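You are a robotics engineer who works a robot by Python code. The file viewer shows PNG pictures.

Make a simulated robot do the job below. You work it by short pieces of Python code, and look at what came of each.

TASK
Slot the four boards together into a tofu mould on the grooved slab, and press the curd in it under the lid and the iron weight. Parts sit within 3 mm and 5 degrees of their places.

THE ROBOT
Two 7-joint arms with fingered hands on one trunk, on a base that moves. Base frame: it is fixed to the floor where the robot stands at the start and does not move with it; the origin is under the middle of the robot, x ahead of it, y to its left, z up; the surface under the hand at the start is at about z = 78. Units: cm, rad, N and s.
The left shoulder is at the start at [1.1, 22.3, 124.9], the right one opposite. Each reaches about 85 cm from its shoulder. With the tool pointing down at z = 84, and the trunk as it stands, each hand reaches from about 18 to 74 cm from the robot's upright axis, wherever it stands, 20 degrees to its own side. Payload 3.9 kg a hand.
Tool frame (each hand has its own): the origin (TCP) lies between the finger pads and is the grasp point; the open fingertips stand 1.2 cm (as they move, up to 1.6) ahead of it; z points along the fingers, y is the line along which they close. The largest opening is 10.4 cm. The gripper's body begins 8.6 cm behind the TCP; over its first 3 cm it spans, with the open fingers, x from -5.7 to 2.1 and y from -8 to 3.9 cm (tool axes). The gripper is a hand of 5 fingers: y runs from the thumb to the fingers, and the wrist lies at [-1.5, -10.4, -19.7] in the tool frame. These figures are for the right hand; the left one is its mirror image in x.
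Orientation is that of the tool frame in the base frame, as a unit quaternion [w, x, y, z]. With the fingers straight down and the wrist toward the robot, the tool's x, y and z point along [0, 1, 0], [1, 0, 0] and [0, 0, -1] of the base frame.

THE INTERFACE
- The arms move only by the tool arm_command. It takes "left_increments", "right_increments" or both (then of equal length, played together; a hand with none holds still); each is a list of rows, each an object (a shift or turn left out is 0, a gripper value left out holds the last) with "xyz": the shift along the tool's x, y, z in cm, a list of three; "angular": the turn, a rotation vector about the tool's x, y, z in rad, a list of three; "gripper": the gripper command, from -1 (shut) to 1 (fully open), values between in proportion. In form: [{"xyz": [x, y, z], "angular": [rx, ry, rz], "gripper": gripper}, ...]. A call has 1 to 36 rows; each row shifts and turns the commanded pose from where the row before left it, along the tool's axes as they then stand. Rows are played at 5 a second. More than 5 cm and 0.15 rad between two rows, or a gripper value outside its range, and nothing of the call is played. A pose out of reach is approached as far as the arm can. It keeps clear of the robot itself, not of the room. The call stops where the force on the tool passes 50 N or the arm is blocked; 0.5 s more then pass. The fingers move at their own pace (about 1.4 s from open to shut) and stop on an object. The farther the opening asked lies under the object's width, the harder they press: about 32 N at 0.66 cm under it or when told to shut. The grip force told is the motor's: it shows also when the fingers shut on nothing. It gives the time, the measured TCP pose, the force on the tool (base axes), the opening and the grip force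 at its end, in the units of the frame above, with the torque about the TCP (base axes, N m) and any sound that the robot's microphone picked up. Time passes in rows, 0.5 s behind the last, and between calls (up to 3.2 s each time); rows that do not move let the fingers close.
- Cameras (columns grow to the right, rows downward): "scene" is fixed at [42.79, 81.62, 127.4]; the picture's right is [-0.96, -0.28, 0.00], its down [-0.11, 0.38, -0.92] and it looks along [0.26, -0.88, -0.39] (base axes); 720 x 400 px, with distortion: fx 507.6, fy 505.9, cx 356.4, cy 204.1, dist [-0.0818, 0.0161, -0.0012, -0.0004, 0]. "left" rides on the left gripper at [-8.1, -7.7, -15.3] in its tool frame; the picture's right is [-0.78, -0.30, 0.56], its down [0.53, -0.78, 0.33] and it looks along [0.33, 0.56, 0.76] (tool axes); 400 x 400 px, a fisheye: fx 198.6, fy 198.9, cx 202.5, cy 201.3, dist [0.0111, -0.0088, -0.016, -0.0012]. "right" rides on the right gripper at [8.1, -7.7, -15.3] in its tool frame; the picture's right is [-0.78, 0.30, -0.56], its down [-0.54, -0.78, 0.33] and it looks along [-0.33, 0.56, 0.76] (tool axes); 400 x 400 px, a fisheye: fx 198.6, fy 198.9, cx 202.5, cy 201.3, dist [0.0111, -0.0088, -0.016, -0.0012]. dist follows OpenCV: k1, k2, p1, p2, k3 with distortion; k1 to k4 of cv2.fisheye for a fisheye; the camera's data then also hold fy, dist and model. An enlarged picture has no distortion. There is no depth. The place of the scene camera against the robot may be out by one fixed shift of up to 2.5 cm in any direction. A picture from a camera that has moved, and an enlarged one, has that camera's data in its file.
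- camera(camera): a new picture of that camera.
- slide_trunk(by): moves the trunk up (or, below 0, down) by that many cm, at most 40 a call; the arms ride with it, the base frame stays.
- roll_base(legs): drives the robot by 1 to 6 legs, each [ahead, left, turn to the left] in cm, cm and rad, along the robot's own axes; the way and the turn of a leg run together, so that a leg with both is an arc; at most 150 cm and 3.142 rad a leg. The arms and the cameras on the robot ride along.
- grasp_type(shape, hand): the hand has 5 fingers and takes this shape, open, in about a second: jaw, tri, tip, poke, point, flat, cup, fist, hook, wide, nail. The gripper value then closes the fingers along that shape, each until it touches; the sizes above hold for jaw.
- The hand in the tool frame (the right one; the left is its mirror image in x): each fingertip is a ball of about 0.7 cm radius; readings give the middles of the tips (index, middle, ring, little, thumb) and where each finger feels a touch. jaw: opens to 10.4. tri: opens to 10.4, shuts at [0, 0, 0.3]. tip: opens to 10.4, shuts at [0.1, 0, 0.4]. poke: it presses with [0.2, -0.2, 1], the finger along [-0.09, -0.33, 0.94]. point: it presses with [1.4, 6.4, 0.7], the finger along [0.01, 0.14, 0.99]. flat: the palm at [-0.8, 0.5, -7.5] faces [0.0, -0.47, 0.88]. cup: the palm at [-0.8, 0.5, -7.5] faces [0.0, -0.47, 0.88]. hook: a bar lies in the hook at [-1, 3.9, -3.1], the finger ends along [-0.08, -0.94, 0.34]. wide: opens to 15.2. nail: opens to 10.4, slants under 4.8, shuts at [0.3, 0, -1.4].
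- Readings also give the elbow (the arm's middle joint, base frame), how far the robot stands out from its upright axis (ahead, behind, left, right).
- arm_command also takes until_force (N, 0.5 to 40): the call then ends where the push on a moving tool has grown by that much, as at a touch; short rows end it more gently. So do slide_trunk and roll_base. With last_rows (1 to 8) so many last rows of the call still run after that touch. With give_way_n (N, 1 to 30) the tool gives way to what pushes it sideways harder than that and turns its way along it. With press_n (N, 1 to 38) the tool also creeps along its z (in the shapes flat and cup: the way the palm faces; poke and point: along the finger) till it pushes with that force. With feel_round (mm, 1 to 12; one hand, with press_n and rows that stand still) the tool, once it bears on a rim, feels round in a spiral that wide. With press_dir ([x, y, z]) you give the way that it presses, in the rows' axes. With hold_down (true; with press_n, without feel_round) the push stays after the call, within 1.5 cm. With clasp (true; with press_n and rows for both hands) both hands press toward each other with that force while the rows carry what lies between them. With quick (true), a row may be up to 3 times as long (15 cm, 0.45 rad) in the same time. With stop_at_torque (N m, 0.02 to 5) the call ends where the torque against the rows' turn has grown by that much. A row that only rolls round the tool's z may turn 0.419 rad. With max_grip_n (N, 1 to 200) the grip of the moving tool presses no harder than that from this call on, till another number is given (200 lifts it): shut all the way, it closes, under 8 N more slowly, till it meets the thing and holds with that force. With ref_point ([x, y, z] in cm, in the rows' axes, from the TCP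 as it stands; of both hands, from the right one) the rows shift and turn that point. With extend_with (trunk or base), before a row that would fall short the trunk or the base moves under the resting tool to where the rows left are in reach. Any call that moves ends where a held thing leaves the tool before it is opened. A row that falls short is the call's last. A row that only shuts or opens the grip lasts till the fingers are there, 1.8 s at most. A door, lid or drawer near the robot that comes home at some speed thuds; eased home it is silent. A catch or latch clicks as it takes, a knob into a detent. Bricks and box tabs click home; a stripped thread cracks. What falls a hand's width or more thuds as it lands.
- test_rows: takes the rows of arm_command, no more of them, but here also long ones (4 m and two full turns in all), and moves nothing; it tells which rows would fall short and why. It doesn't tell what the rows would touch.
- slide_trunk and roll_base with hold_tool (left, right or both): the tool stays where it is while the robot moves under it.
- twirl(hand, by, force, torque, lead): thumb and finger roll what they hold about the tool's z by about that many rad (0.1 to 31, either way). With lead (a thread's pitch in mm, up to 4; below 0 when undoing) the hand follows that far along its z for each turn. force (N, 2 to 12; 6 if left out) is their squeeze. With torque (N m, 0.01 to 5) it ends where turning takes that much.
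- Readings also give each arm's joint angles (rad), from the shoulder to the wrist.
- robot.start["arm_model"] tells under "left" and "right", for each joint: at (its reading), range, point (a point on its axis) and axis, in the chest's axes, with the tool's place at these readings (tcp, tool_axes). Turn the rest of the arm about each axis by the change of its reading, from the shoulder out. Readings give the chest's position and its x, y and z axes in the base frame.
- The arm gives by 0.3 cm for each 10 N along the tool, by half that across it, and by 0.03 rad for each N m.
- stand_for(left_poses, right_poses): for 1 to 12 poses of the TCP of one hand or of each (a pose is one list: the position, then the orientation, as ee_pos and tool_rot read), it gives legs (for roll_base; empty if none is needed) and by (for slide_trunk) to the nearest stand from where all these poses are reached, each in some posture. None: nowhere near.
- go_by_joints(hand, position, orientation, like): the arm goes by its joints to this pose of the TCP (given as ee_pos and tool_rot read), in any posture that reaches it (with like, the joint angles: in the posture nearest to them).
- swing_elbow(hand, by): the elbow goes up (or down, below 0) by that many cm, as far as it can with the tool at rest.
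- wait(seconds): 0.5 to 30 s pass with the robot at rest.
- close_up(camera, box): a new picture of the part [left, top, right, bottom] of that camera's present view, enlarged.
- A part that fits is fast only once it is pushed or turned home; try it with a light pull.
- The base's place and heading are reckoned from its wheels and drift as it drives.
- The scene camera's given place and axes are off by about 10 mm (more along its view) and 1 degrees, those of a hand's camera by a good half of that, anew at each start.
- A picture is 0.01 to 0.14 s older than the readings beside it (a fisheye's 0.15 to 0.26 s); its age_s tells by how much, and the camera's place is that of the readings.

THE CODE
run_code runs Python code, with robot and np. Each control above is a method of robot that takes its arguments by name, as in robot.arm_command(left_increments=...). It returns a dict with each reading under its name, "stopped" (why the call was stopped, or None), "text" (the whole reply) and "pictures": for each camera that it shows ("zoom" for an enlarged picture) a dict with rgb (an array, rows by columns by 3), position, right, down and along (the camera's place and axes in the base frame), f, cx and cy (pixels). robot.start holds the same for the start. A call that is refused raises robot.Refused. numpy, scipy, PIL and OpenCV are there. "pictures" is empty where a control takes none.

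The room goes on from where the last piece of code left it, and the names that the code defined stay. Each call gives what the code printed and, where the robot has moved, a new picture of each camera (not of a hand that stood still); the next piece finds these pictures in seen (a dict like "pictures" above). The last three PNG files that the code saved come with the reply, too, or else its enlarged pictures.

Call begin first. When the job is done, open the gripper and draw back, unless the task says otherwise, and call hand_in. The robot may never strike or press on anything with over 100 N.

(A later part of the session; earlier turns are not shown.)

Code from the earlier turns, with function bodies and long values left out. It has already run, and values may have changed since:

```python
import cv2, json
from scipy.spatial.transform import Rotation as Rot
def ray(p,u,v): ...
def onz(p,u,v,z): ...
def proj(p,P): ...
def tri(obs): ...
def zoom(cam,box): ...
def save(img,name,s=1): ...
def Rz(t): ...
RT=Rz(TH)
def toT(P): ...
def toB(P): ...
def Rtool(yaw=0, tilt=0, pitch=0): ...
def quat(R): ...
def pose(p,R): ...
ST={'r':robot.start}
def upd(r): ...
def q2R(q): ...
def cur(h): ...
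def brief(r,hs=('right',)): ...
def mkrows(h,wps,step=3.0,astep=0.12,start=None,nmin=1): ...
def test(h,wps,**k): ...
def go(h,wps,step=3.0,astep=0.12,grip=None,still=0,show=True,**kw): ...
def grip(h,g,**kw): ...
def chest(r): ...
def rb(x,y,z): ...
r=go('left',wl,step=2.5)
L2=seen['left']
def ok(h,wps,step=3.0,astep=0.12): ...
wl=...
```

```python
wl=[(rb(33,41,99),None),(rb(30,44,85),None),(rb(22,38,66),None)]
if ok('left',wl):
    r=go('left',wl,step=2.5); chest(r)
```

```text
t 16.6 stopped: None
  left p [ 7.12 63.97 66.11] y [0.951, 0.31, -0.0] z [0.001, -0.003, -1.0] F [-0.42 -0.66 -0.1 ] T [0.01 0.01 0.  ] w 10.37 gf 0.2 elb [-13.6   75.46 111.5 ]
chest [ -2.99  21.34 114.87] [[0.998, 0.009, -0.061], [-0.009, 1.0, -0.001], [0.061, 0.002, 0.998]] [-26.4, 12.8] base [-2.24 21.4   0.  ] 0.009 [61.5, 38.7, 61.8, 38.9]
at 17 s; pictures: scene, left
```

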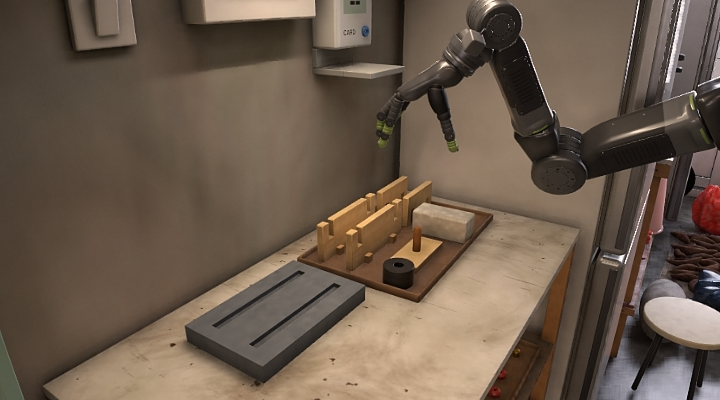

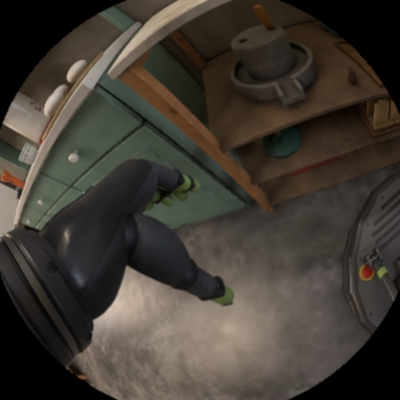

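```python
d=Rz(-ST['r']['robot x, y, heading'][2])@toB([3.5,13,0])
r=upd(robot.roll_base(legs=[[float(d[0]),float(d[1]),0]])); brief(r,('right','left')); chest(r)
if not r['stopped']:
    r=upd(robot.slide_trunk(by=-6)); brief(r,('right','left')); chest(r)
    for ps in ([pose([71.5,12,85],Rtool()),pose([70,42,88],Rtool())],[pose([72,-7,85],Rtool())],[pose([66,36,88],Rtool(90)),pose([66,49,94],Rtool(90))],[pose([66,36,88],Rtool(90,-15)),pose([66,49,94],Rtool(90,-15))]):
        print(robot.stand_for(right_poses=ps)['text'])
```

```text
t 18.3 stopped: None
  right p [ 58.76  33.78 103.66] y [0.951, 0.309, -0.0] z [0.002, -0.005, -1.0] F [0.68 0.84 0.2 ] T [-0.03 -0.01 -0.01] w 10.39 gf 0.1 elb [40.39 13.55 99.08]
  left p [10.84 77.34 65.96] y [0.95, 0.311, -0.001] z [-0.001, -0.002, -1.0] F [0.73 0.34 0.4 ] T [-0.02  0.02 -0.02] w 10.37 gf 0.0 elb [ -9.73  88.55 111.01]
chest [  0.61  34.54 114.88] [[0.998, 0.009, -0.061], [-0.01, 1.0, -0.002], [0.061, 0.003, 0.998]] [-26.3, 12.8] base [ 1.68 34.57  0.  ] 0.01 [61.5, 38.7, 61.9, 38.8]
t 19.6 stopped: None
  right p [58.81 33.78 97.78] y [0.952, 0.306, 0.003] z [0.004, -0.005, -1.0] F [-0.03  0.1   0.6 ] T [0.   0.   0.01] w 10.39 gf 0.0 elb [42.49 11.08 93.67]
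  left p [10.88 77.44 60.22] y [0.95, 0.311, -0.001] z [-0.0, -0.004, -1.0] F [-0.49 -0.78 -0.4 ] T [ 0.   -0.01  0.02] w 10.37 gf 0.0 elb [-10.03  88.64 105.21]
chest [  2.49  35.22 108.8 ] [[0.992, 0.009, -0.127], [-0.01, 1.0, -0.001], [0.127, 0.002, 0.992]] [-20.3, 18.8] base [ 1.69 34.56  0.  ] 0.01 [61.4, 41.4, 61.7, 42.4]
legs: []
by: -10.0
legs: [[0.0, -7.5, 0.0]]
by: 0.0
legs: [[0.0, 0.0, 0.524]]
by: 0.0
legs: [[0.0, 0.0, 0.262]]
by: 0.0
at 20 s; pictures: scene, right, left
```

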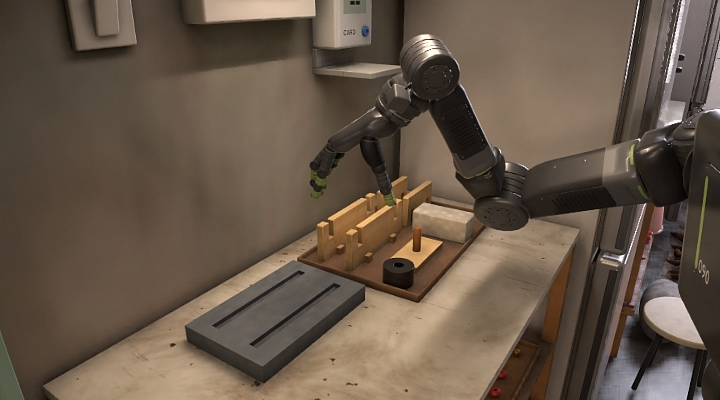

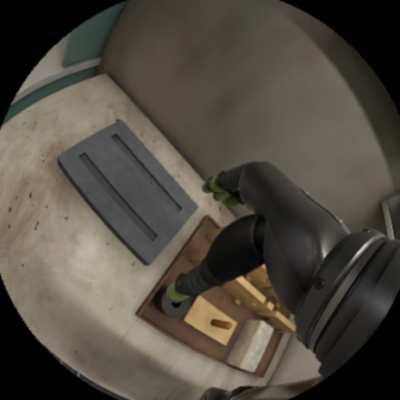

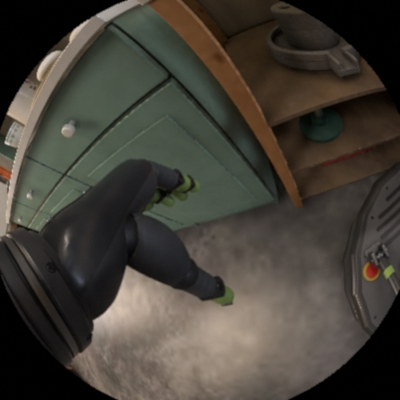

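```python
r=upd(robot.swing_elbow(hand='right',by=8)); brief(r); print(r['right_joint angles'])
VIEWS=[]
def boxfor(p,pts,m=6,minw=67):
    uv=proj(p,toB(np.array(pts,float))); lo=uv.min(0)-m; hi=uv.max(0)+m
    H,W=p['rgb'].shape[:2]
    c=(lo+hi)/2
    if W==H:
        w=max((hi-lo).max(),minw); s=np.array([w,w])
    else:
        w=max(hi[0]-lo[0],(hi[1]-lo[1])*W/H,120); s=np.array([w,w*H/W])
    lo=np.clip(c-s/2,0,np.array([W,H])-s); hi=lo+s
    return [lo[0],lo[1],hi[0],hi[1]]
def snap(cam,regions,tag):
    p=robot.camera(camera=cam)['pictures'][cam]; out=[]
    for pts in regions:
        z=zoom(cam,boxfor(p,pts)); z['cam']=cam; z['tag']=tag; z['tcp']=cur('right'); VIEWS.append(z); out.append(z)
    return p,out
def cube(a0,a1,b0,b1,z0,z1): return [[a,b,z] for a in(a0,a1) for b in(b0,b1) for z in(z0,z1)]
def mont(ims,name,cols=2,s=1):
    ims=[i['rgb'] if isinstance(i,dict) else i for i in ims]
    h=max(i.shape[0] for i in ims); w=max(i.shape[1] for i in ims); rows=(len(ims)+cols-1)//cols
    M=np.zeros((h*rows,w*cols,3),np.uint8)
    for k,i in enumerate(ims): M[(k//cols)*h:(k//cols)*h+i.shape[0],(k%cols)*w:(k%cols)*w+i.shape[1]]=i
    save(M,name,s)
SL=[cube(58,74,30,55,81,81),cube(59,73,30,40,81,81),cube(59,73,45,55,81,81)]
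wl=[([60,31,95],Rtool(0))]
if ok('right',wl):
    r=go('right',wl,still=3)
    p,o=snap('right',SL,'slab1'); mont([p]+o,'m.png',2,1.3)
```

```text
t 20.8 stopped: None
  right p [58.88 33.71 97.66] y [0.952, 0.306, 0.001] z [0.003, -0.006, -1.0] F [-0.14 -0.57  0.  ] T [0.01 0.   0.  ] w 10.39 gf 0.2 elb [ 43.43   3.72 102.57]
[1.419, 0.714, -0.899, 1.904, 0.935, -1.74, 0.899]
t 22.6 stopped: None
  right p [59.74 30.91 94.95] y [1.0, 0.002, -0.002] z [-0.002, 0.004, -1.0] F [ 0.21 -0.98 -0.3 ] T [-0.    0.01  0.  ] w 10.39 gf 0.0 elb [ 42.94   2.71 101.43]
at 23 s; pictures: scene, right, m.png
```

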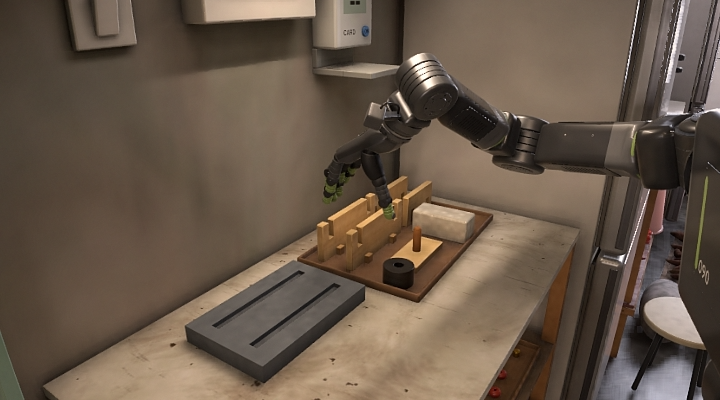

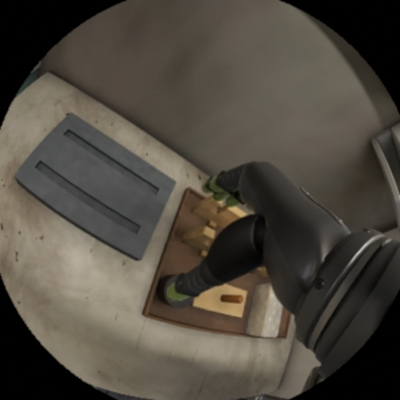

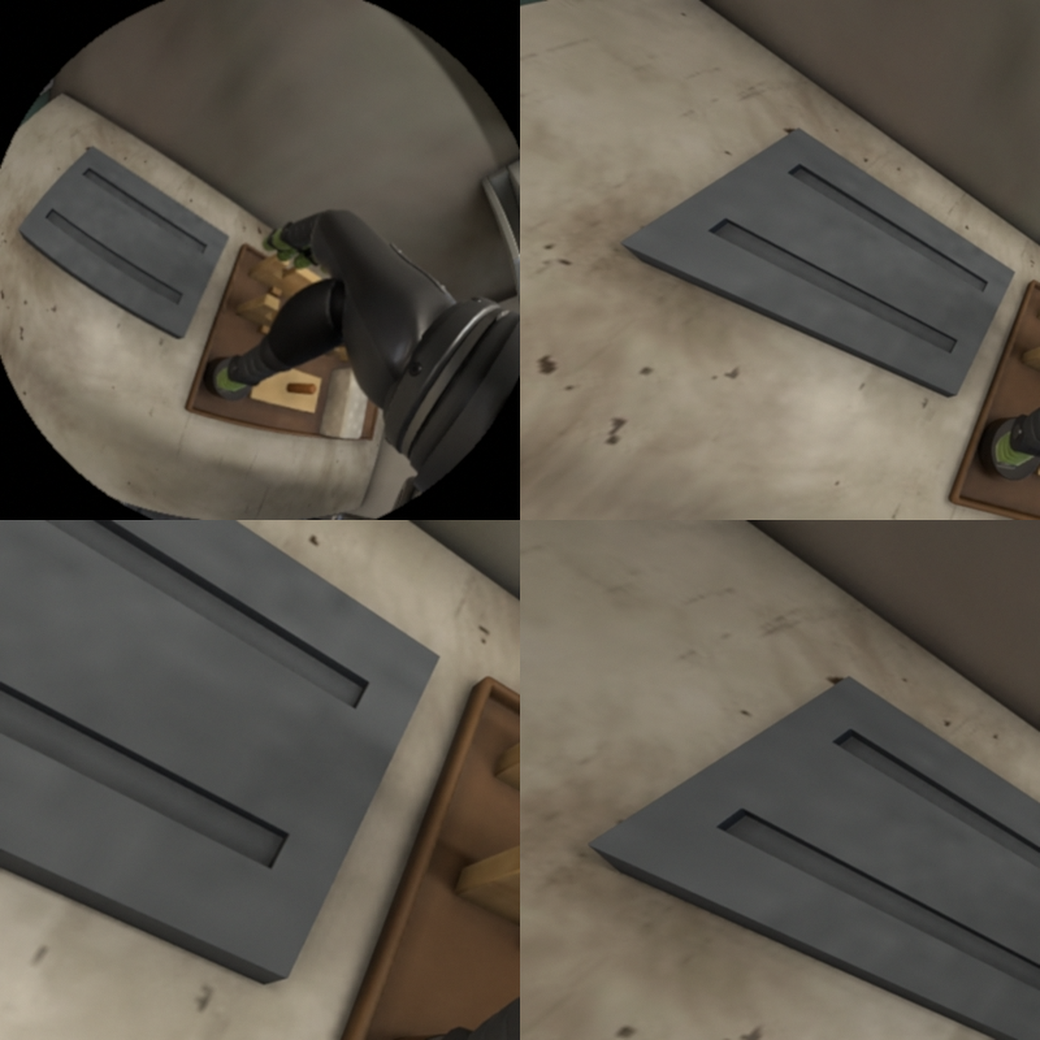

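```python
outs=[]
SL=[cube(59,73,30,40,81,81),cube(59,73,45,55,81,81)]
for tag,p_,R_ in [('slab2',[64,44,90],Rtool(0,0,0)),('slab3',[62,42,94],Rtool(-35,0,15)),('slab4',[60,38,93],Rtool(45,0,10)),('slab5',[64,39,92],Rtool(90,-20,0))]:
    wl=[(p_,R_)]
    if ok('right',wl):
        r=go('right',wl,still=3)
        if r['stopped']: break
        p,o=snap('right',SL,tag); outs+= [p]+o
mont(outs,'m.png',3,1.0)
```

```text
t 24.5 stopped: None
  right p [64.21 44.14 89.94] y [1.0, 0.002, -0.002] z [-0.002, 0.004, -1.0] F [-0.22  0.04  0.  ] T [0.02 0.01 0.  ] w 10.39 gf 0.0 elb [ 45.07  15.13 100.48]
t 26.4 stopped: None
  right p [62.   41.78 94.2 ] y [0.789, -0.558, -0.255] z [-0.212, 0.142, -0.967] F [-0.14 -0.57 -0.6 ] T [ 0.02 -0.04  0.02] w 10.39 gf 0.1 elb [ 45.91  17.27 105.79]
t 29.5 stopped: None
  right p [59.99 38.02 93.05] y [0.694, 0.7, -0.172] z [-0.12, -0.123, -0.985] F [0.51 0.05 0.  ] T [ 0.   -0.04  0.01] w 10.39 gf 0.0 elb [ 44.32   5.75 105.31]
t 31.8 stopped: None
  right p [63.95 39.1  91.93] y [0.004, 1.0, 0.004] z [0.346, 0.003, -0.938] F [-0.62  0.64  0.4 ] T [-0.01 -0.01  0.03] w 10.39 gf 0.0 elb [ 43.61   3.63 102.82]
at 32 s; pictures: scene, right, m.png
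```

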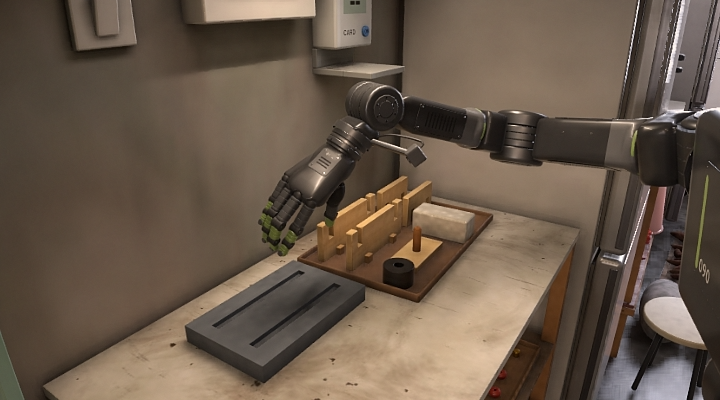

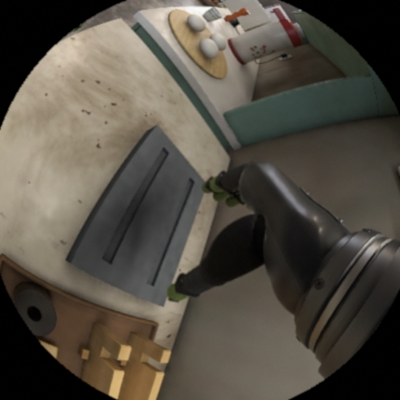

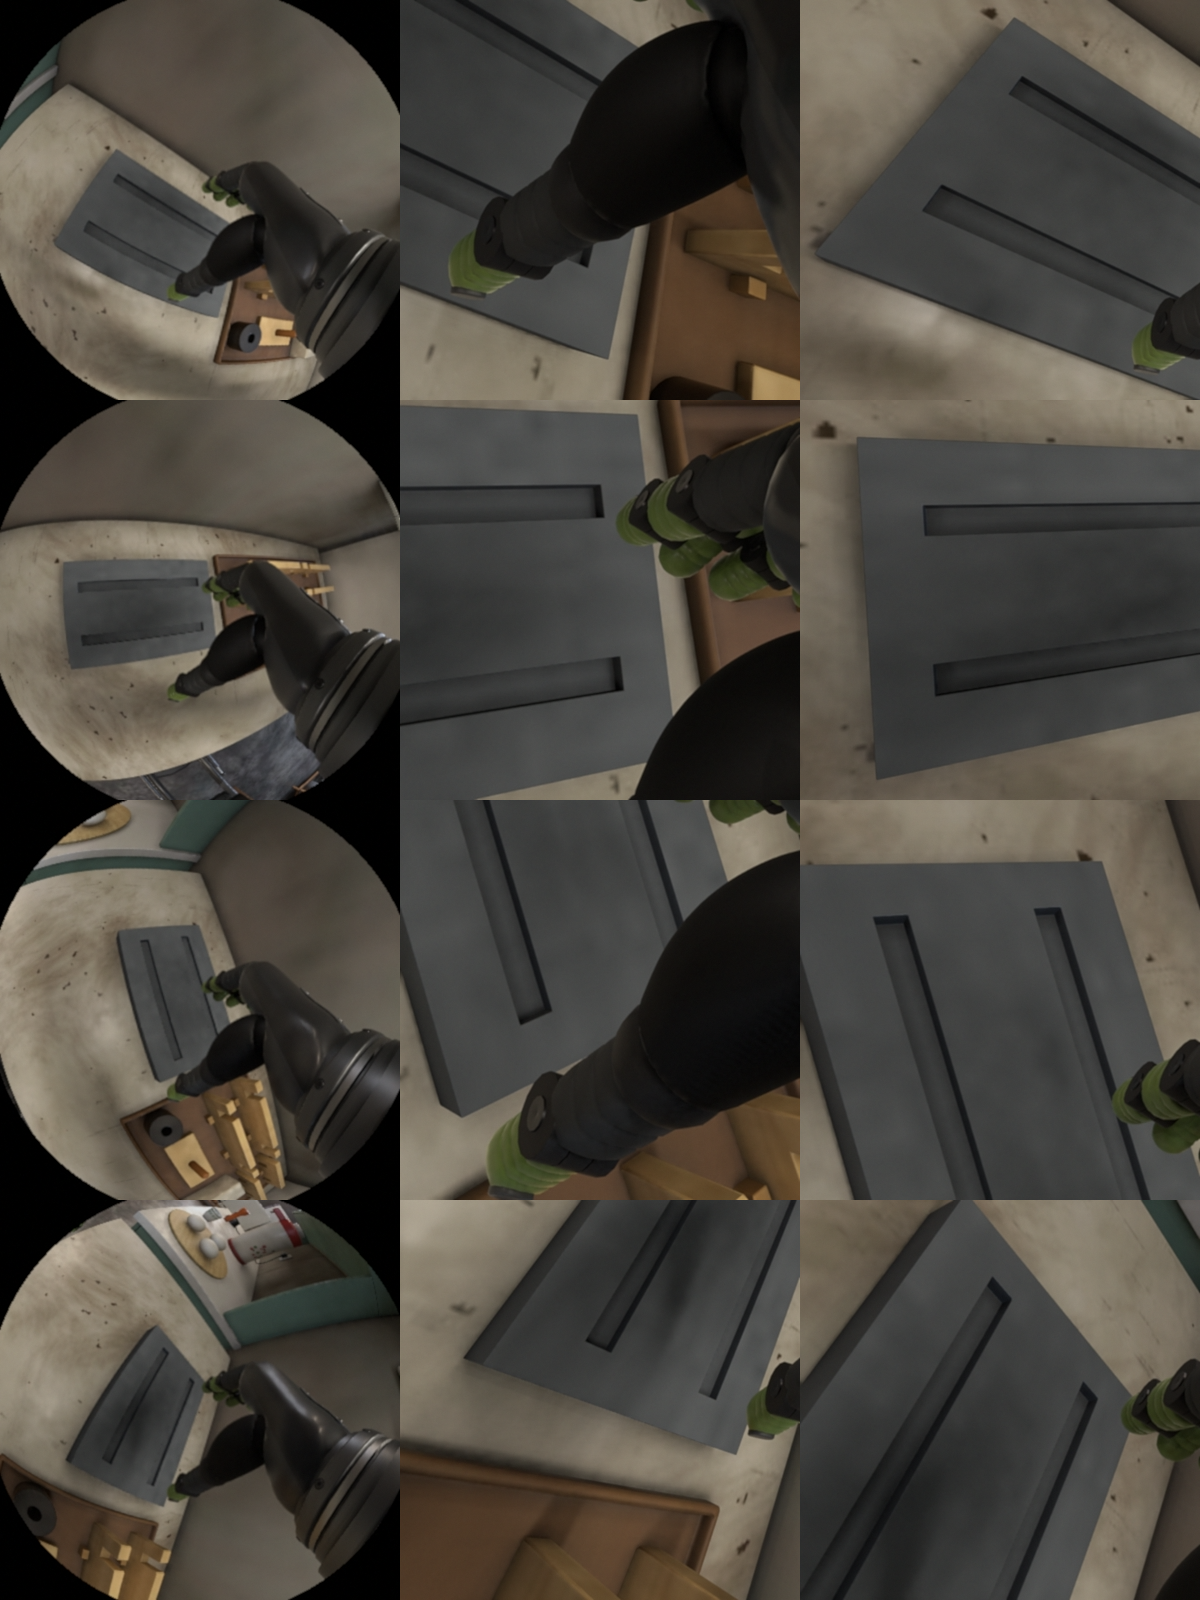

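```python
def elb(): return toT(np.array(ST['r']['right_elbow']))
def gog(p1,R1,seg=6.0,aseg=0.35,bmin=-8,zmin=93,still=3,**kw):
    # guarded move: short pieces, elbow checked between them
    p0,R0_=cur('right'); p1=np.array(p1,float); R1=R0_ if R1 is None else R1
    rv=Rot.from_matrix(R0_.T@R1).as_rotvec()
    if not ok('right',[(p1,R1)]): return None
    n=max(1,int(np.ceil(max(np.linalg.norm(p1-p0)/seg,np.linalg.norm(rv)/aseg))))
    for i in range(1,n+1):
        r=go('right',[(p0+(p1-p0)*i/n,R0_@Rot.from_rotvec(rv*i/n).as_matrix())],show=False,still=still if i==n else 0,**kw)
        if r['stopped']: brief(r); return None
        e=elb()
        if e[1]<bmin and e[2]<zmin+2: print('elbow pinched',e); brief(r); return None
        if e[1]<bmin: upd(robot.swing_elbow(hand='right',by=-min(4,e[2]-zmin)))
        elif e[2]<zmin: upd(robot.swing_elbow(hand='right',by=zmin+2-e[2]))
    brief(ST['r']); return ST['r']
outs=[]
LB=[cube(63,73,13,25,79,86),cube(63,73,3,14,79,86)]
if gog([58,30,95],Rtool(0)) and gog([58,14,95],Rtool(0)):
    p,o=snap('right',LB,'lb1'); outs+=[p]+o
    if gog([59,4,95],Rtool(0)):
        p,o=snap('right',LB,'lb2'); outs+=[p]+o
mont(outs,'m.png',3,1.0)
```

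```text
t 37.3 stopped: None
  right p [57.83 29.99 95.14] y [1.0, 0.006, -0.002] z [-0.002, -0.006, -1.0] F [ 1.39 -0.4  -0.7 ] T [-0.02 -0.01  0.02] w 10.39 gf 0.0 elb [ 42.54   0.66 104.22]
t 42.1 stopped: None
  right p [58.   13.97 95.  ] y [1.0, -0.003, -0.006] z [-0.006, 0.002, -1.0] F [0.07 0.13 0.4 ] T [-0.03  0.    0.01] w 10.39 gf 0.1 elb [33.34 -9.16 99.14]
t 46.6 stopped: None
  right p [59.05  3.94 94.79] y [1.0, -0.001, 0.007] z [0.007, 0.002, -1.0] F [ 0.12 -0.38  0.6 ] T [-0.01 -0.    0.02] w 10.39 gf 0.1 elb [ 29.34 -10.38  94.92]
at 47 s; pictures: scene, right, m.png
```

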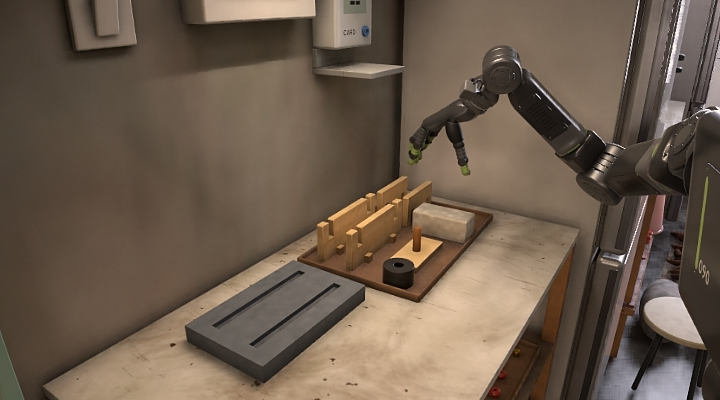

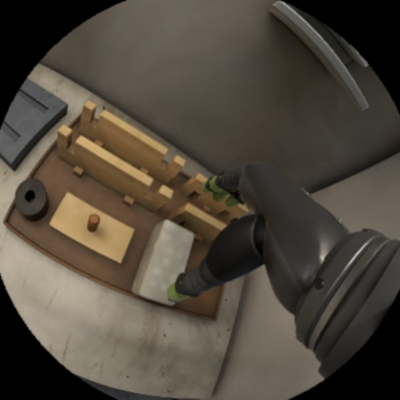

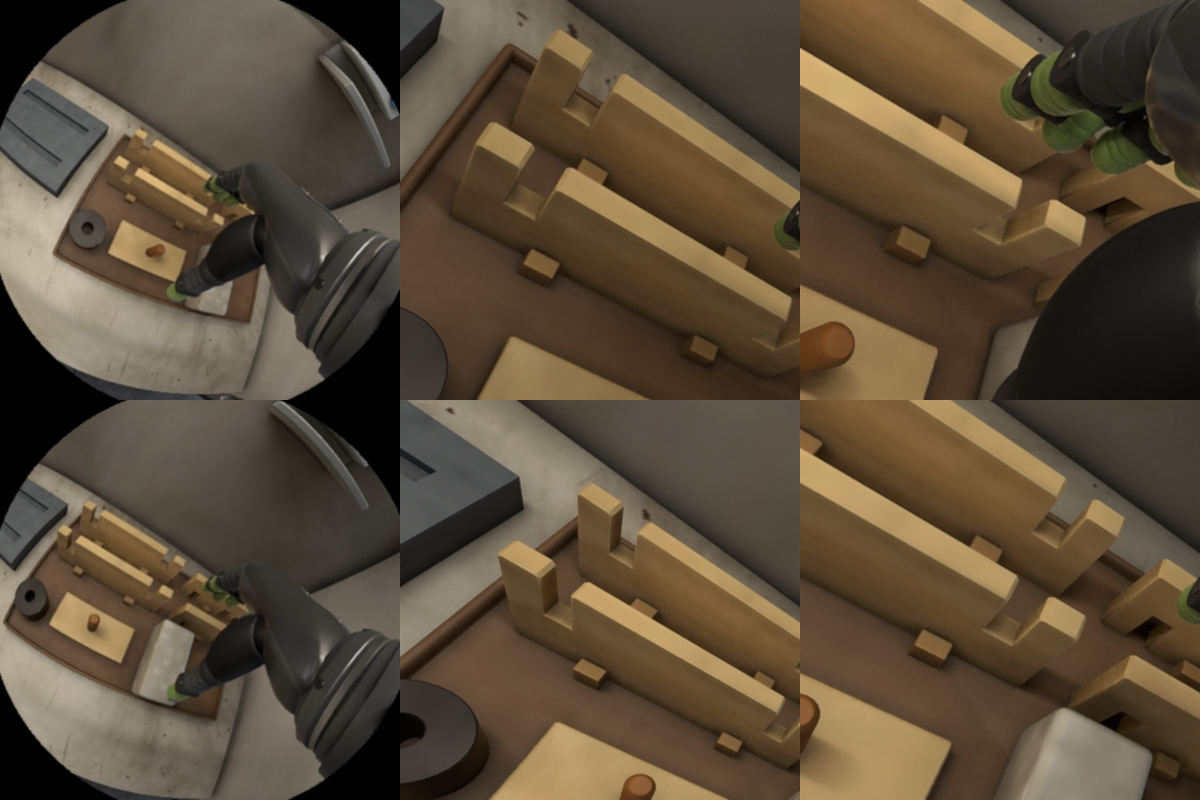

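```python
p,o=snap('right',[cube(52,61,5,20,79,85),cube(50,64,-5,4,79,84),cube(52,60,18,26,79,83)],'misc')
ps,os_=snap('scene',[cube(56,72,28,40,81,81),cube(56,72,43,54,81,81),cube(62,71,13,23,79,86),cube(62,71,2,12,79,86),cube(62,71,-15,0,79,86),cube(50,60,4,24,79,85),cube(49,62,-6,3,79,84)],'scene0')
mont(o,'m.png',3,1.2); mont(os_[:4],'m2.png',2,1.0); mont(os_[4:],'m3.png',2,1.0)
for i,v in enumerate(VIEWS): print(i,v['tag'],round(v['f']),end=' | ')
```

```text
0 slab1 230 | 1 slab1 601 | 2 slab1 337 | 3 slab2 565 | 4 slab2 421 | 5 slab3 774 | 6 slab3 515 | 7 slab4 717 | 8 slab4 720 | 9 slab5 426 | 10 slab5 647 | 11 lb1 620 | 12 lb1 769 | 13 lb2 411 | 14 lb2 632 | 15 misc 293 | 16 misc 486 | 17 misc 327 | 18 scene0 2757 | 19 scene0 2228 | 20 scene0 2677 | 21 scene0 2912 | 22 scene0 2953 | 23 scene0 2101 | 24 scene0 2987 |
at 47 s; pictures: m.png, m2.png, m3.png
```

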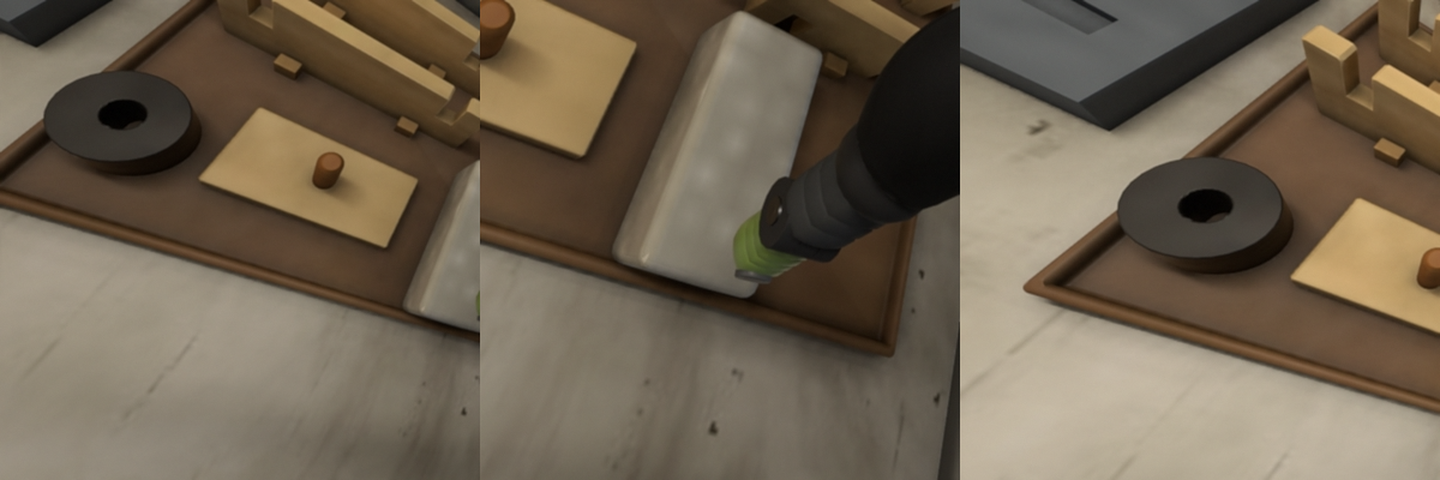

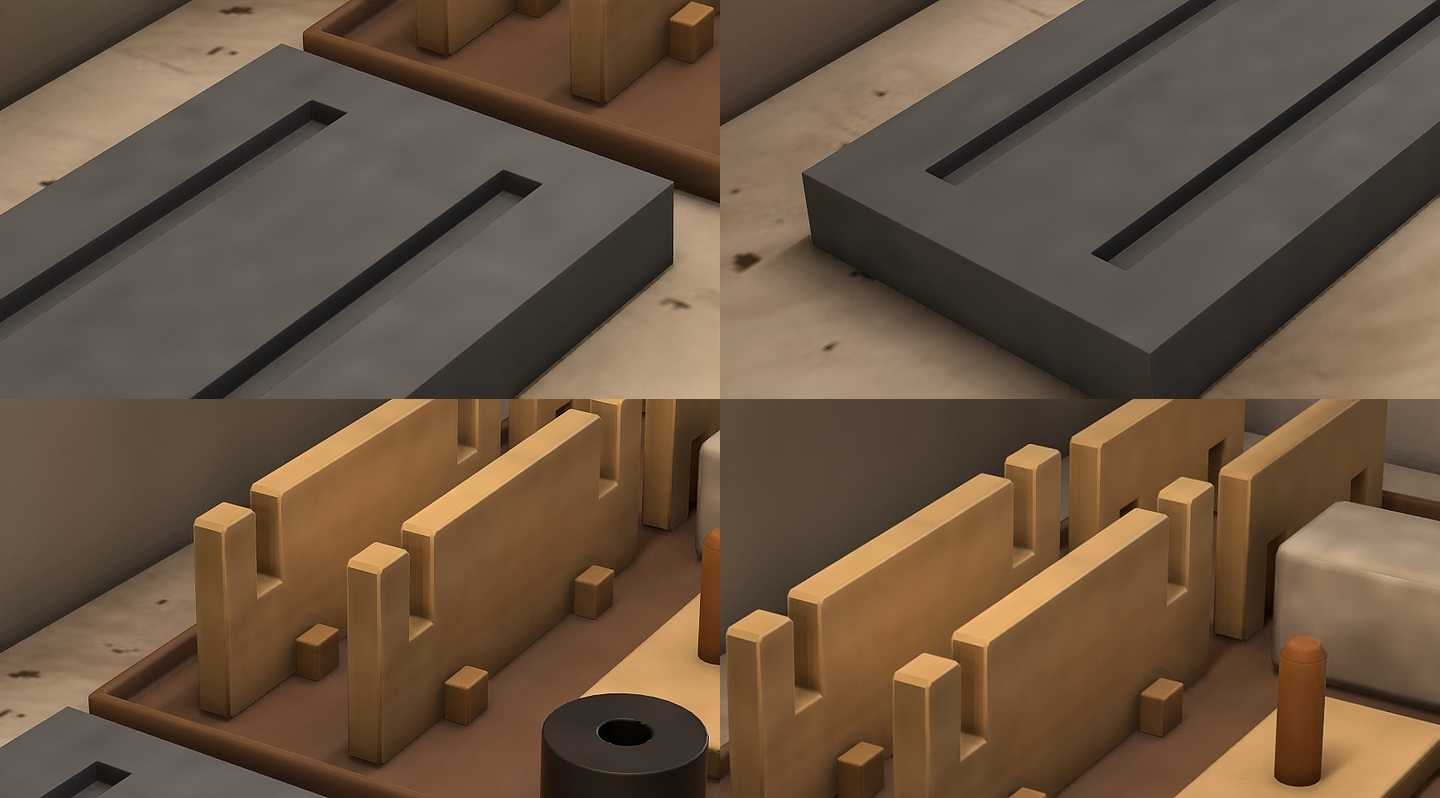

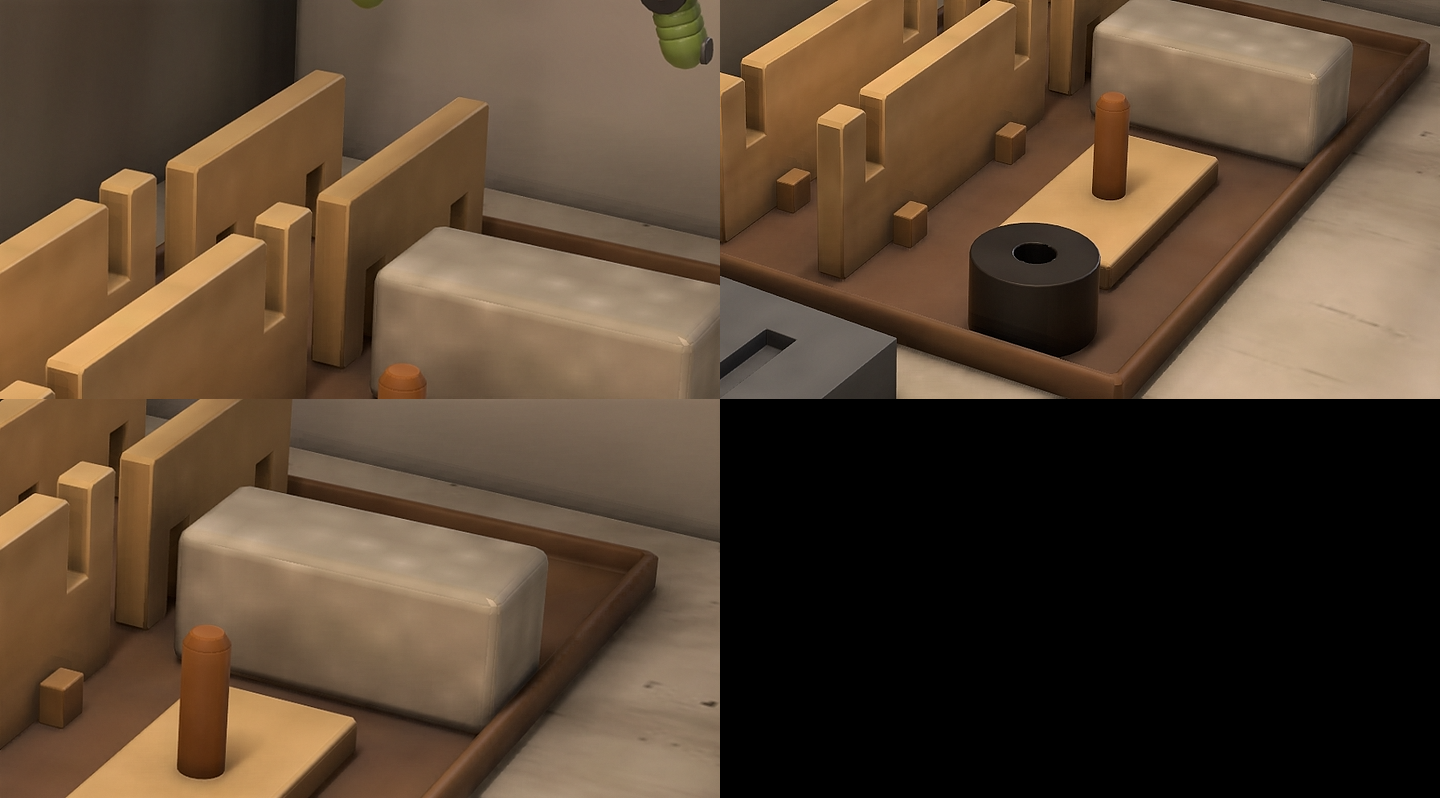

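```python
from scipy.optimize import least_squares
from scipy.ndimage import map_coordinates, gaussian_filter
OBS={1:dict(KR=(337,105.4),FR=(221.5,351.5),g2KR=(283.8,126.2),g2FR=(274.6,144.6),g1KR=(222.3,242.3),g1FR=(209.2,267.7)),
2:dict(KL=(253,120.8),FL=(53.8,250.8),g2KL=(253.8,160.8),g2FL=(240.8,170.8),g1KL=(171.5,222.3),g1FL=(151.5,235.4)),
3:dict(FR=(209,359),g1FR=(187,267)),
4:dict(KL=(214,18),FL=(16,255),g2KL=(222,77),g2FL=(209,95),g1KL=(142,185),g1FL=(122,211)),
5:dict(KR=(237,15),g2KR=(201,85),g2FR=(204,117),g1KR=(220,257),g1FR=(223,289)),
6:dict(KL=(57,37),FL=(77,379),g2KL=(123,106),g2FL=(125,135),g1KL=(134,264),g1FL=(136,295)),
7:dict(FR=(62,316),g1FR=(121,224),g1KR=(151,211)),
8:dict(KL=(302,62),g2KL=(260,108),g2FL=(234,109),g1KL=(107,116),g1FL=(73,117)),
9:dict(KR=(337,254),g1FR=(186,141),g1KR=(211,151),g2FR=(299,193),g2KR=(316,198)),
10:dict(g1FL=(192,77),g1KL=(211,99),g2FL=(283,182),g2KL=(297,198)),
18:dict(KR=(281,44),FR=(674,181),g2KR=(311,100),g2FR=(347,113),g1KR=(503,170),g1FR=(543,184)),
19:dict(KL=(83,174),FL=(430,353),g2KL=(204,170),g2FL=(236,185),g1KL=(370,252),g1FL=(405,270))}
CAL={'right':np.zeros(6),'scene':np.zeros(6),'left':np.zeros(6)}
def camT(v,cal=None,extra=None):
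    c=(cal or CAL)[v['cam']]
    if extra is not None: c=c+extra
    R=RT.T@np.stack([v['right'],v['down'],v['along']],1); U,_,Vt=np.linalg.svd(R); R=U@Vt
    return toT(v['position'])+R@c[:3], R@Rot.from_rotvec(c[3:]).as_matrix()
def pj(v,P,cal=None,extra=None):
    o,R=camT(v,cal,extra); c=(np.atleast_2d(P)-o)@R
    return np.stack([c[:,0]/c[:,2]*v['f']+v['cx'],c[:,1]/c[:,2]*v['f']+v['cy']],1)
def rayT(v,u,w):
    o,R=camT(v); d=R@np.array([(u-v['cx'])/v['f'],(w-v['cy'])/v['f'],1]); return o,d/np.linalg.norm(d)
def onzT(v,u,w,z):
    o,d=rayT(v,u,w); return o+d*(z-o[2])/d[2]
def triT(obs):
    A=np.zeros((3,3)); b=np.zeros(3); rs=[]
    for p,u,v in obs:
        o,d=rayT(p,u,v); M=np.eye(3)-np.outer(d,d); A+=M; b+=M@o; rs.append((o,M))
    X=np.linalg.solve(A,b); return X,np.array([np.linalg.norm(M@(X-o)) for o,M in rs])
def slabpts(s):
    a,b,z,yaw,L,W,Lg,Wg,Sg=s; d={}
    for nb,sb in (('L',1),('R',-1)):
        for na,sa in (('F',-1),('K',1)):
            d[na+nb]=[sa*W/2,sb*L/2,0]
            for g,sg in (('g1',-1),('g2',1)): d[g+na+nb]=[sg*Sg/2+sa*Wg/2,sb*Lg/2,0]
    return {k:Rz(yaw)@np.array(v)+[a,b,z] for k,v in d.items()}
def res(x):
    P=slabpts(x[:9]); cal={'right':x[9:15],'scene':x[15:21]}; out=[]
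    for i,o in OBS.items():
        out.append((pj(VIEWS[i],np.array([P[k] for k in o]),cal)-np.array(list(o.values()))+0.5).ravel())
    out.append(x[9:12]/0.5); out.append(x[12:15]/0.01); out.append(x[15:18]/2); out.append(x[18:21]/0.02)
    return np.concatenate(out)
x0=np.r_[66,42,81,0,25,16,20,1.5,7.7,np.zeros(12)]
sol=least_squares(res,x0,loss='soft_l1'); x=sol.x
np.set_printoptions(precision=3,suppress=True,linewidth=160)
print(x[:9],np.degrees(x[3]),x[9:15],x[15:21]); rr=res(x); print('rms',rr[:-12].std())
k=0
for i,o in OBS.items():
    n=2*len(o); print(i,np.round(rr[k:k+n],1)); k+=n
print(np.sqrt(np.diag(np.linalg.inv(sol.jac.T@sol.jac))))
SLAB=x[:9].copy(); CAL['right']=x[9:15].copy(); CAL['scene']=x[15:21].copy()
```

```text
[65.666 44.194 80.84   0.028 25.275 16.143 20.471  1.5    7.905] 1.6021625851530272 [ 0.432  0.232 -0.925 -0.001  0.008 -0.003] [-0.732  1.795 -2.023  0.015 -0.03  -0.012]
rms 0.6368191577086919
1 [ 0.3  0.3  0.3  0.  -0.2 -0.7 -1.4  0.7  0.5 -0.6  0.1 -0.2]
2 [ 0.4  0.3 -0.4 -1.2  0.9  0.5  0.2  0.5  0.  -0.1  0.7  0.9]
3 [ 0.1 -0.2  1.3  0.5]
4 [ 0.1  0.6 -0.9 -0.1 -0.1  0.1 -0.2 -0.2 -0.3  0.7  0.8  0.4]
5 [-0.8  0.2 -1.3 -0.1 -0.6 -0.  -0.7 -0.9  0.1  0.2]
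6 [ 0.7  0.3  0.4  0.1  0.3 -0.6  0.3  0.  -0.2  0.3 -0.2  0.2]
7 [-1.   0.3 -1.1  0.1 -0.2 -0.4]
8 [-0.4  0.2  0.2 -0.4  0.1 -0.2  0.9 -1.3  1.3 -0.7]
9 [-0.1  0.9  0.   0.4  0.2  1.8  0.3 -0.6  0.3  2.1]
10 [-0.  -0.6  0.2 -0.4 -0.3 -0.8  0.3  0.2]
18 [ 0.4  0.1 -0.5  0.6  0.6  0.1 -0.3 -0.2  0.6 -0.4 -1.  -0.5]
19 [-0.9 -1.4 -0.2 -0.6  0.6  0.6 -1.1  0.6  1.5  1.2  0.3 -0.1]
[0.017 0.024 0.096 0.002 0.058 0.048 0.046 0.019 0.027 0.096 0.077 0.071 0.002 0.002 0.002 0.266 0.207 0.207 0.002 0.003 0.002]
at 47 s; pictures: none, as the robot has not moved
```

```python
V=VIEWS
print('B TFL',triT([(V[20],377,172),(V[11],113,168),(V[13],131,175)]))
print('B TBL',triT([(V[20],347,166),(V[11],94,122),(V[13],117,140)]))
print('B TFL',triT([(V[20],378,171),(V[11],76,146),(V[13],99,153)]))
print('B BFL',triT([(V[20],381,366),(V[11],51,217),(V[13],116,232)]))
print('A TFL',triT([(V[20],223,129),(V[11],142,50),(V[13],178,95)]))
print('A BFL',triT([(V[20],228,319),(V[11],114,122),(V[13],180,148)]))
print('B TFR',triT([(V[21],494,86),(V[12],262,252),(V[14],268,239)]))
print('A TFR',triT([(V[21],341,53),(V[14],311,137)]))
for nm,i,u,w,z in [('B notchL l',20,409,151,85.5),('B notchL r',20,432,136,85.5),('B notchR l',21,448,117,85.5),('B notchR r',21,466,102,85.5),('C TFL',22,346,206,85),('C TFR',22,488,101,85),('D TFL',22,193,171,85),('D TFR',22,346,74,85),('C BFL',22,343,368,78.5)]:
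    print(nm,onzT(V[i],u,w,z))
```

```text
B TFL (array([65.324, 24.47 , 85.567]), array([0.404, 0.386, 0.249]))
B TBL (array([66.044, 25.862, 86.347]), array([0.032, 0.091, 0.082]))
B TFL (array([64.672, 25.779, 86.423]), array([0.101, 0.163, 0.066]))
B BFL (array([64.708, 25.714, 78.773]), array([0.038, 0.13 , 0.111]))
A TFL (array([71.129, 26.252, 86.38 ]), array([0.179, 0.202, 0.024]))
A BFL (array([71.63 , 26.494, 79.443]), array([0.719, 0.518, 1.114]))
B TFR (array([65.584,  6.4  , 86.572]), array([0.213, 0.369, 0.201]))
A TFR (array([72.353,  6.628, 86.568]), array([0.04, 0.04]))
B notchL l [66.011 22.208 85.5  ]
B notchL r [66.072 20.68  85.5  ]
B notchR l [67.064  7.456 85.5  ]
B notchR r [67.293  5.801 85.5  ]
C TFL [67.076  1.553 85.   ]
C TFR [ 68.256 -12.223  85.   ]
D TFL [73.852  1.808 85.   ]
D TFR [ 74.836 -11.768  85.   ]
C BFL [66.65  2.03 78.5 ]
at 47 s; pictures: none, as the robot has not moved
```

```python
def poly_long(d):
    L,t,H,wn,dn,sn=d; h=L/2; a=sn/2+wn/2; b=sn/2-wn/2
    poly=[(-h,0),(h,0),(h,H),(a,H),(a,H-dn),(b,H-dn),(b,H),(-b,H),(-b,H-dn),(-a,H-dn),(-a,H),(-h,H)]
    boxes=[(-h,h,0,H-dn),(a,h,0,H),(-h,-a,0,H),(-b,b,0,H)]
    return poly,boxes,t
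def poly_short(d):
    poly,boxes,t=poly_long(d); H=d[2]
    return [(y,H-z) for y,z in poly][::-1],[(y0,y1,H-z1,H-z0) for y0,y1,z0,z1 in boxes],t
def poly_box(d):
    L,t,H=d[:3]; h=L/2
    return [(-h,0),(h,0),(h,H),(-h,H)],[(-h,h,0,H)],t
KIND={'long':poly_long,'short':poly_short,'box':poly_box}
def edges_of(kind,d):
    if kind=='slab':
        L,W,Lg,Wg,Sg=d; E=[]; up=np.array([0,0,1.])
        def rect(cx,w,l,sgn):
            c=[np.array([cx+sx*w/2,sy*l/2,0.]) for sx,sy in((-1,-1),(1,-1),(1,1),(-1,1))]
            ns=[(0,-1,0),(1,0,0),(0,1,0),(-1,0,0)]
            for i in range(4): E.append((c[i],c[(i+1)%4],up,sgn*np.array(ns[i],float)))
        rect(0,W,L,1); rect(-Sg/2,Wg,Lg,-1); rect(Sg/2,Wg,Lg,-1)
        return E,[(-W/2,W/2,-L/2,L/2,-2.8,0)]
    poly,boxes,t=KIND[kind](d); n=len(poly); E=[]; N=[]
    for i in range(n):
        p,q=np.array(poly[i]),np.array(poly[(i+1)%n]); e=(q-p)/np.linalg.norm(q-p); N.append(np.array([0,e[1],-e[0]]))
    for i in range(n):
        p,q=poly[i],poly[(i+1)%n]
        for s in(-1,1): E.append((np.array([s*t/2,*p]),np.array([s*t/2,*q]),np.array([s,0,0.]),N[i]))
        if np.cross(N[i],N[(i+1)%n])[0]>0: E.append((np.array([-t/2,*q]),np.array([t/2,*q]),N[i],N[(i+1)%n]))
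    return E,[(-t/2,t/2,*b) for b in boxes]
def oR(o): return Rz(o['pose'][5])@Rot.from_euler('xy',o['pose'][3:5]).as_matrix()
def occluded(P,cam,objs):
    occ=np.zeros(len(P),bool)
    for o in objs:
        if o.get('off'): continue
        R=oR(o); p=(P-o['pose'][:3])@R; c=(cam-o['pose'][:3])@R; D=c-p; D=np.where(abs(D)<1e-9,1e-9,D)
        m=o.get('ch',0.1)*0.9+0.02
        for b in edges_of(o['kind'],DIM[o['dim']])[1]:
            lo=np.array(b[0::2])+m; hi=np.array(b[1::2])-m
            t0=(lo-p)/D; t1=(hi-p)/D; tn=np.minimum(t0,t1).max(1); tf=np.maximum(t0,t1).min(1)
            occ|=(tf>np.maximum(tn,0))&(tn<1)
    return occ
def samples(v,o,objs,ds=0.25):
    cam,_=camT(v); R=oR(o); c=(cam-o['pose'][:3])@R; E,_=edges_of(o['kind'],DIM[o['dim']]); ch=o.get('ch',0.1); S=[]
    for k,(p,q,n1,n2) in enumerate(E):
        Ln=np.linalg.norm(q-p); mg=0.15+ch
        if Ln<2*mg+0.1: continue
        for s in np.linspace(mg/Ln,1-mg/Ln,max(2,int(Ln/ds))):
            X=p+(q-p)*s; w=c-X; w/=np.linalg.norm(w); a,b=w@n1,w@n2
            if a<=0 and b<=0: continue
            if a>0 and b>0: off=-ch/2*(n1+n2); sil=0
            else:
                if a<b: m1,m2=n2,n1
                else: m1,m2=n1,n2
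                off=-ch*m1 if a+b>0 else -ch*m2; sil=1
            if not sil and min(a,b)<0.12: continue
            S.append((k,s,*off,sil))
    S=np.array(S); P,Tn=spts(o,S)
    uv=pj(v,P); Hh,Ww=v['rgb'].shape[:2]; oo,Rc=camT(v)
    g=(uv[:,0]>8)&(uv[:,0]<Ww-8)&(uv[:,1]>8)&(uv[:,1]<Hh-8)&((P-oo)@Rc[:,2]>0)
    g&=~occluded(P,cam,objs)
    return S[g]
def spts(o,S,pose=None,dim=None):
    E,_=edges_of(o['kind'],DIM[o['dim']] if dim is None else dim); pose=o['pose'] if pose is None else pose
    p=np.array([e[0] for e in E]); q=np.array([e[1] for e in E]); k=S[:,0].astype(int)
    X=p[k]+(q[k]-p[k])*S[:,1:2]+S[:,2:5]; R=oR({'pose':pose}); T=(q[k]-p[k]); T/=np.linalg.norm(T,axis=1)[:,None]
    return X@R.T+pose[:3],T@R.T
def match(v,o,objs,rad_cm=0.3,thr=2.0):
    S=samples(v,o,objs)
    if len(S)==0: return None
    P,T=spts(o,S); uv=pj(v,P); t=pj(v,P+0.05*T)-uv; t/=np.linalg.norm(t,axis=1)[:,None]; n=np.stack([-t[:,1],t[:,0]],1)
    oo,Rc=camT(v); sc=v['f']/np.median((P-oo)@Rc[:,2])
    if 'sm' not in v: v['sm']=gaussian_filter(v['rgb'].astype(float),(0.8,0.8,0))
    rad=max(2.5,rad_cm*sc); ss=np.arange(-rad-1,rad+1.01,0.5)
    prof=0; 
    for dt in(-2,-1,0,1,2):
        XY=uv[:,None]+n[:,None]*ss[None,:,None]+dt*t[:,None]
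        prof=prof+np.stack([map_coordinates(v['sm'][...,c],[XY[...,1],XY[...,0]],order=1,mode='nearest') for c in range(3)],-1)/5
    g=np.linalg.norm(prof[:,2:]-prof[:,:-2],axis=-1); s2=ss[1:-1]
    j=(g*np.exp(-0.5*(s2/rad)**2)).argmax(1); ii=np.arange(len(j)); good=(j>0)&(j<len(s2)-1); jj=np.clip(j,1,len(s2)-2)
    a,b,c=g[ii,jj-1],g[ii,jj],g[ii,jj+1]; good&=(b>thr)&(b>=a)&(b>=c)
    d=s2[jj]+0.5*0.5*(a-c)/np.minimum(a-2*b+c,-1e-6)
    green=((prof[...,1]>prof[...,0]*1.0+3)&(prof[...,1]>prof[...,2]*1.35)).any(1); good&=~green
    if o.get('wood'):
        good&=((prof[...,0]>prof[...,2]*1.5)&(prof[...,0]>55)).mean(1)>0.25
    if o['kind']=='slab':
        good&=((abs(prof[...,0]-prof[...,2])<0.12*prof[...,0])&(prof[...,0]>38)).mean(1)>0.25
    if 'mask' in v: good&=v['mask'][uv[:,1].astype(int),uv[:,0].astype(int)]==0
    return dict(v=v,o=o,S=S[good],q=(uv+n*d[:,None])[good],n=n[good],sc=sc)
def fit(views,objs,free,freedim={},freecal=(),rads=(0.4,0.25,0.15,0.12),use=None,verbose=True,prior=None):
    # free: {name:[pose idx]}, freedim: {dim:[idx]}
    names=use or list(free)
    for rad in rads:
        M=[m for v in views for nme in names for m in [match(v,objs[nme],list(objs.values()),rad)] if m and len(m['S'])>2]
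        idx=[('p',n,i) for n in free for i in free[n]]+[('d',n,i) for n in freedim for i in freedim[n]]+[('c',n,i) for n in freecal for i in range(6)]
        def ref(k,n): return objs[n]['pose'] if k=='p' else DIM[n] if k=='d' else CAL[n]
        x0=np.array([ref(k,n)[i] for k,n,i in idx])
        def f(x):
            for (k,n,i),val in zip(idx,x): ref(k,n)[i]=val
            out=[((pj(m['v'],spts(m['o'],m['S'])[0])-m['q'])*m['n']).sum(1)/m['sc']/0.03*np.where(m['S'][:,5]>0,1,0.7) for m in M]
            return np.concatenate(out+[(x-x0)*np.array([20 if (k!='d' and i>2) else 2 for k,n,i in idx])])
        s=least_squares(f,x0,loss='cauchy',x_scale='jac',max_nfev=15); rr=f(s.x)
    if verbose:
        print('n',len(rr),'median |res| mm',round(np.median(abs(rr))*0.3,3))
        for n in free: print(' ',n,objs[n]['pose'][:3],'rot deg',np.degrees(objs[n]['pose'][3:]).round(2))
        for n in freedim: print(' ',n,DIM[n])
        for n in freecal: print(' ',n,CAL[n])
    return M
def overlay(v,objs,names=None,s=1.5):
    im=cv2.resize(v['rgb'].astype(np.uint8),None,fx=s,fy=s,interpolation=cv2.INTER_CUBIC)
    for nme in names or objs:
        o=objs[nme]
        if o.get('off'): continue
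        S=samples(v,o,list(objs.values()))
        if len(S)==0: continue
        for u,w in (pj(v,spts(o,S)[0])+0.5)*s-0.5: cv2.circle(im,(int(u*8),int(w*8)),7,(0,255,255) if o['kind']!='slab' else (255,0,255),-1,cv2.LINE_AA,3)
    return im
DIM={'slab':SLAB[4:9].copy(),'long':np.array([20,1.3,7.6,1.6,3.4,14.7]),'short':np.array([13.2,1.3,7.0,1.6,3.4,7.9]),'curd':np.array([12.,5.5,4.8]),'lid':np.array([12.5,6.0,1.2])}
def ob(kind,dim,p,yaw,**k): return dict(kind=kind,dim=dim,pose=np.r_[p,0,0,np.radians(yaw)].astype(float),**k)
O={'slab':ob('slab','slab',SLAB[:3],np.degrees(SLAB[3]),ch=0.0),
 'B':ob('long','long',[65.8,15.9,78.75],2.3,wood=1),'A':ob('long','long',[72.5,16.2,78.75],2.3,wood=1),
 'C':ob('short','short',[67.2,-3.9,78.75],2.3,wood=1),'D':ob('short','short',[73.9,-3.6,78.75],2.3,wood=1)}
mont([overlay(V[i],O) for i in (20,21,22)],'m.png',1); mont([overlay(V[i],O) for i in (11,12,13,14)],'m2.png',2)
```

```text
at 47 s; pictures: m.png, m2.png
```

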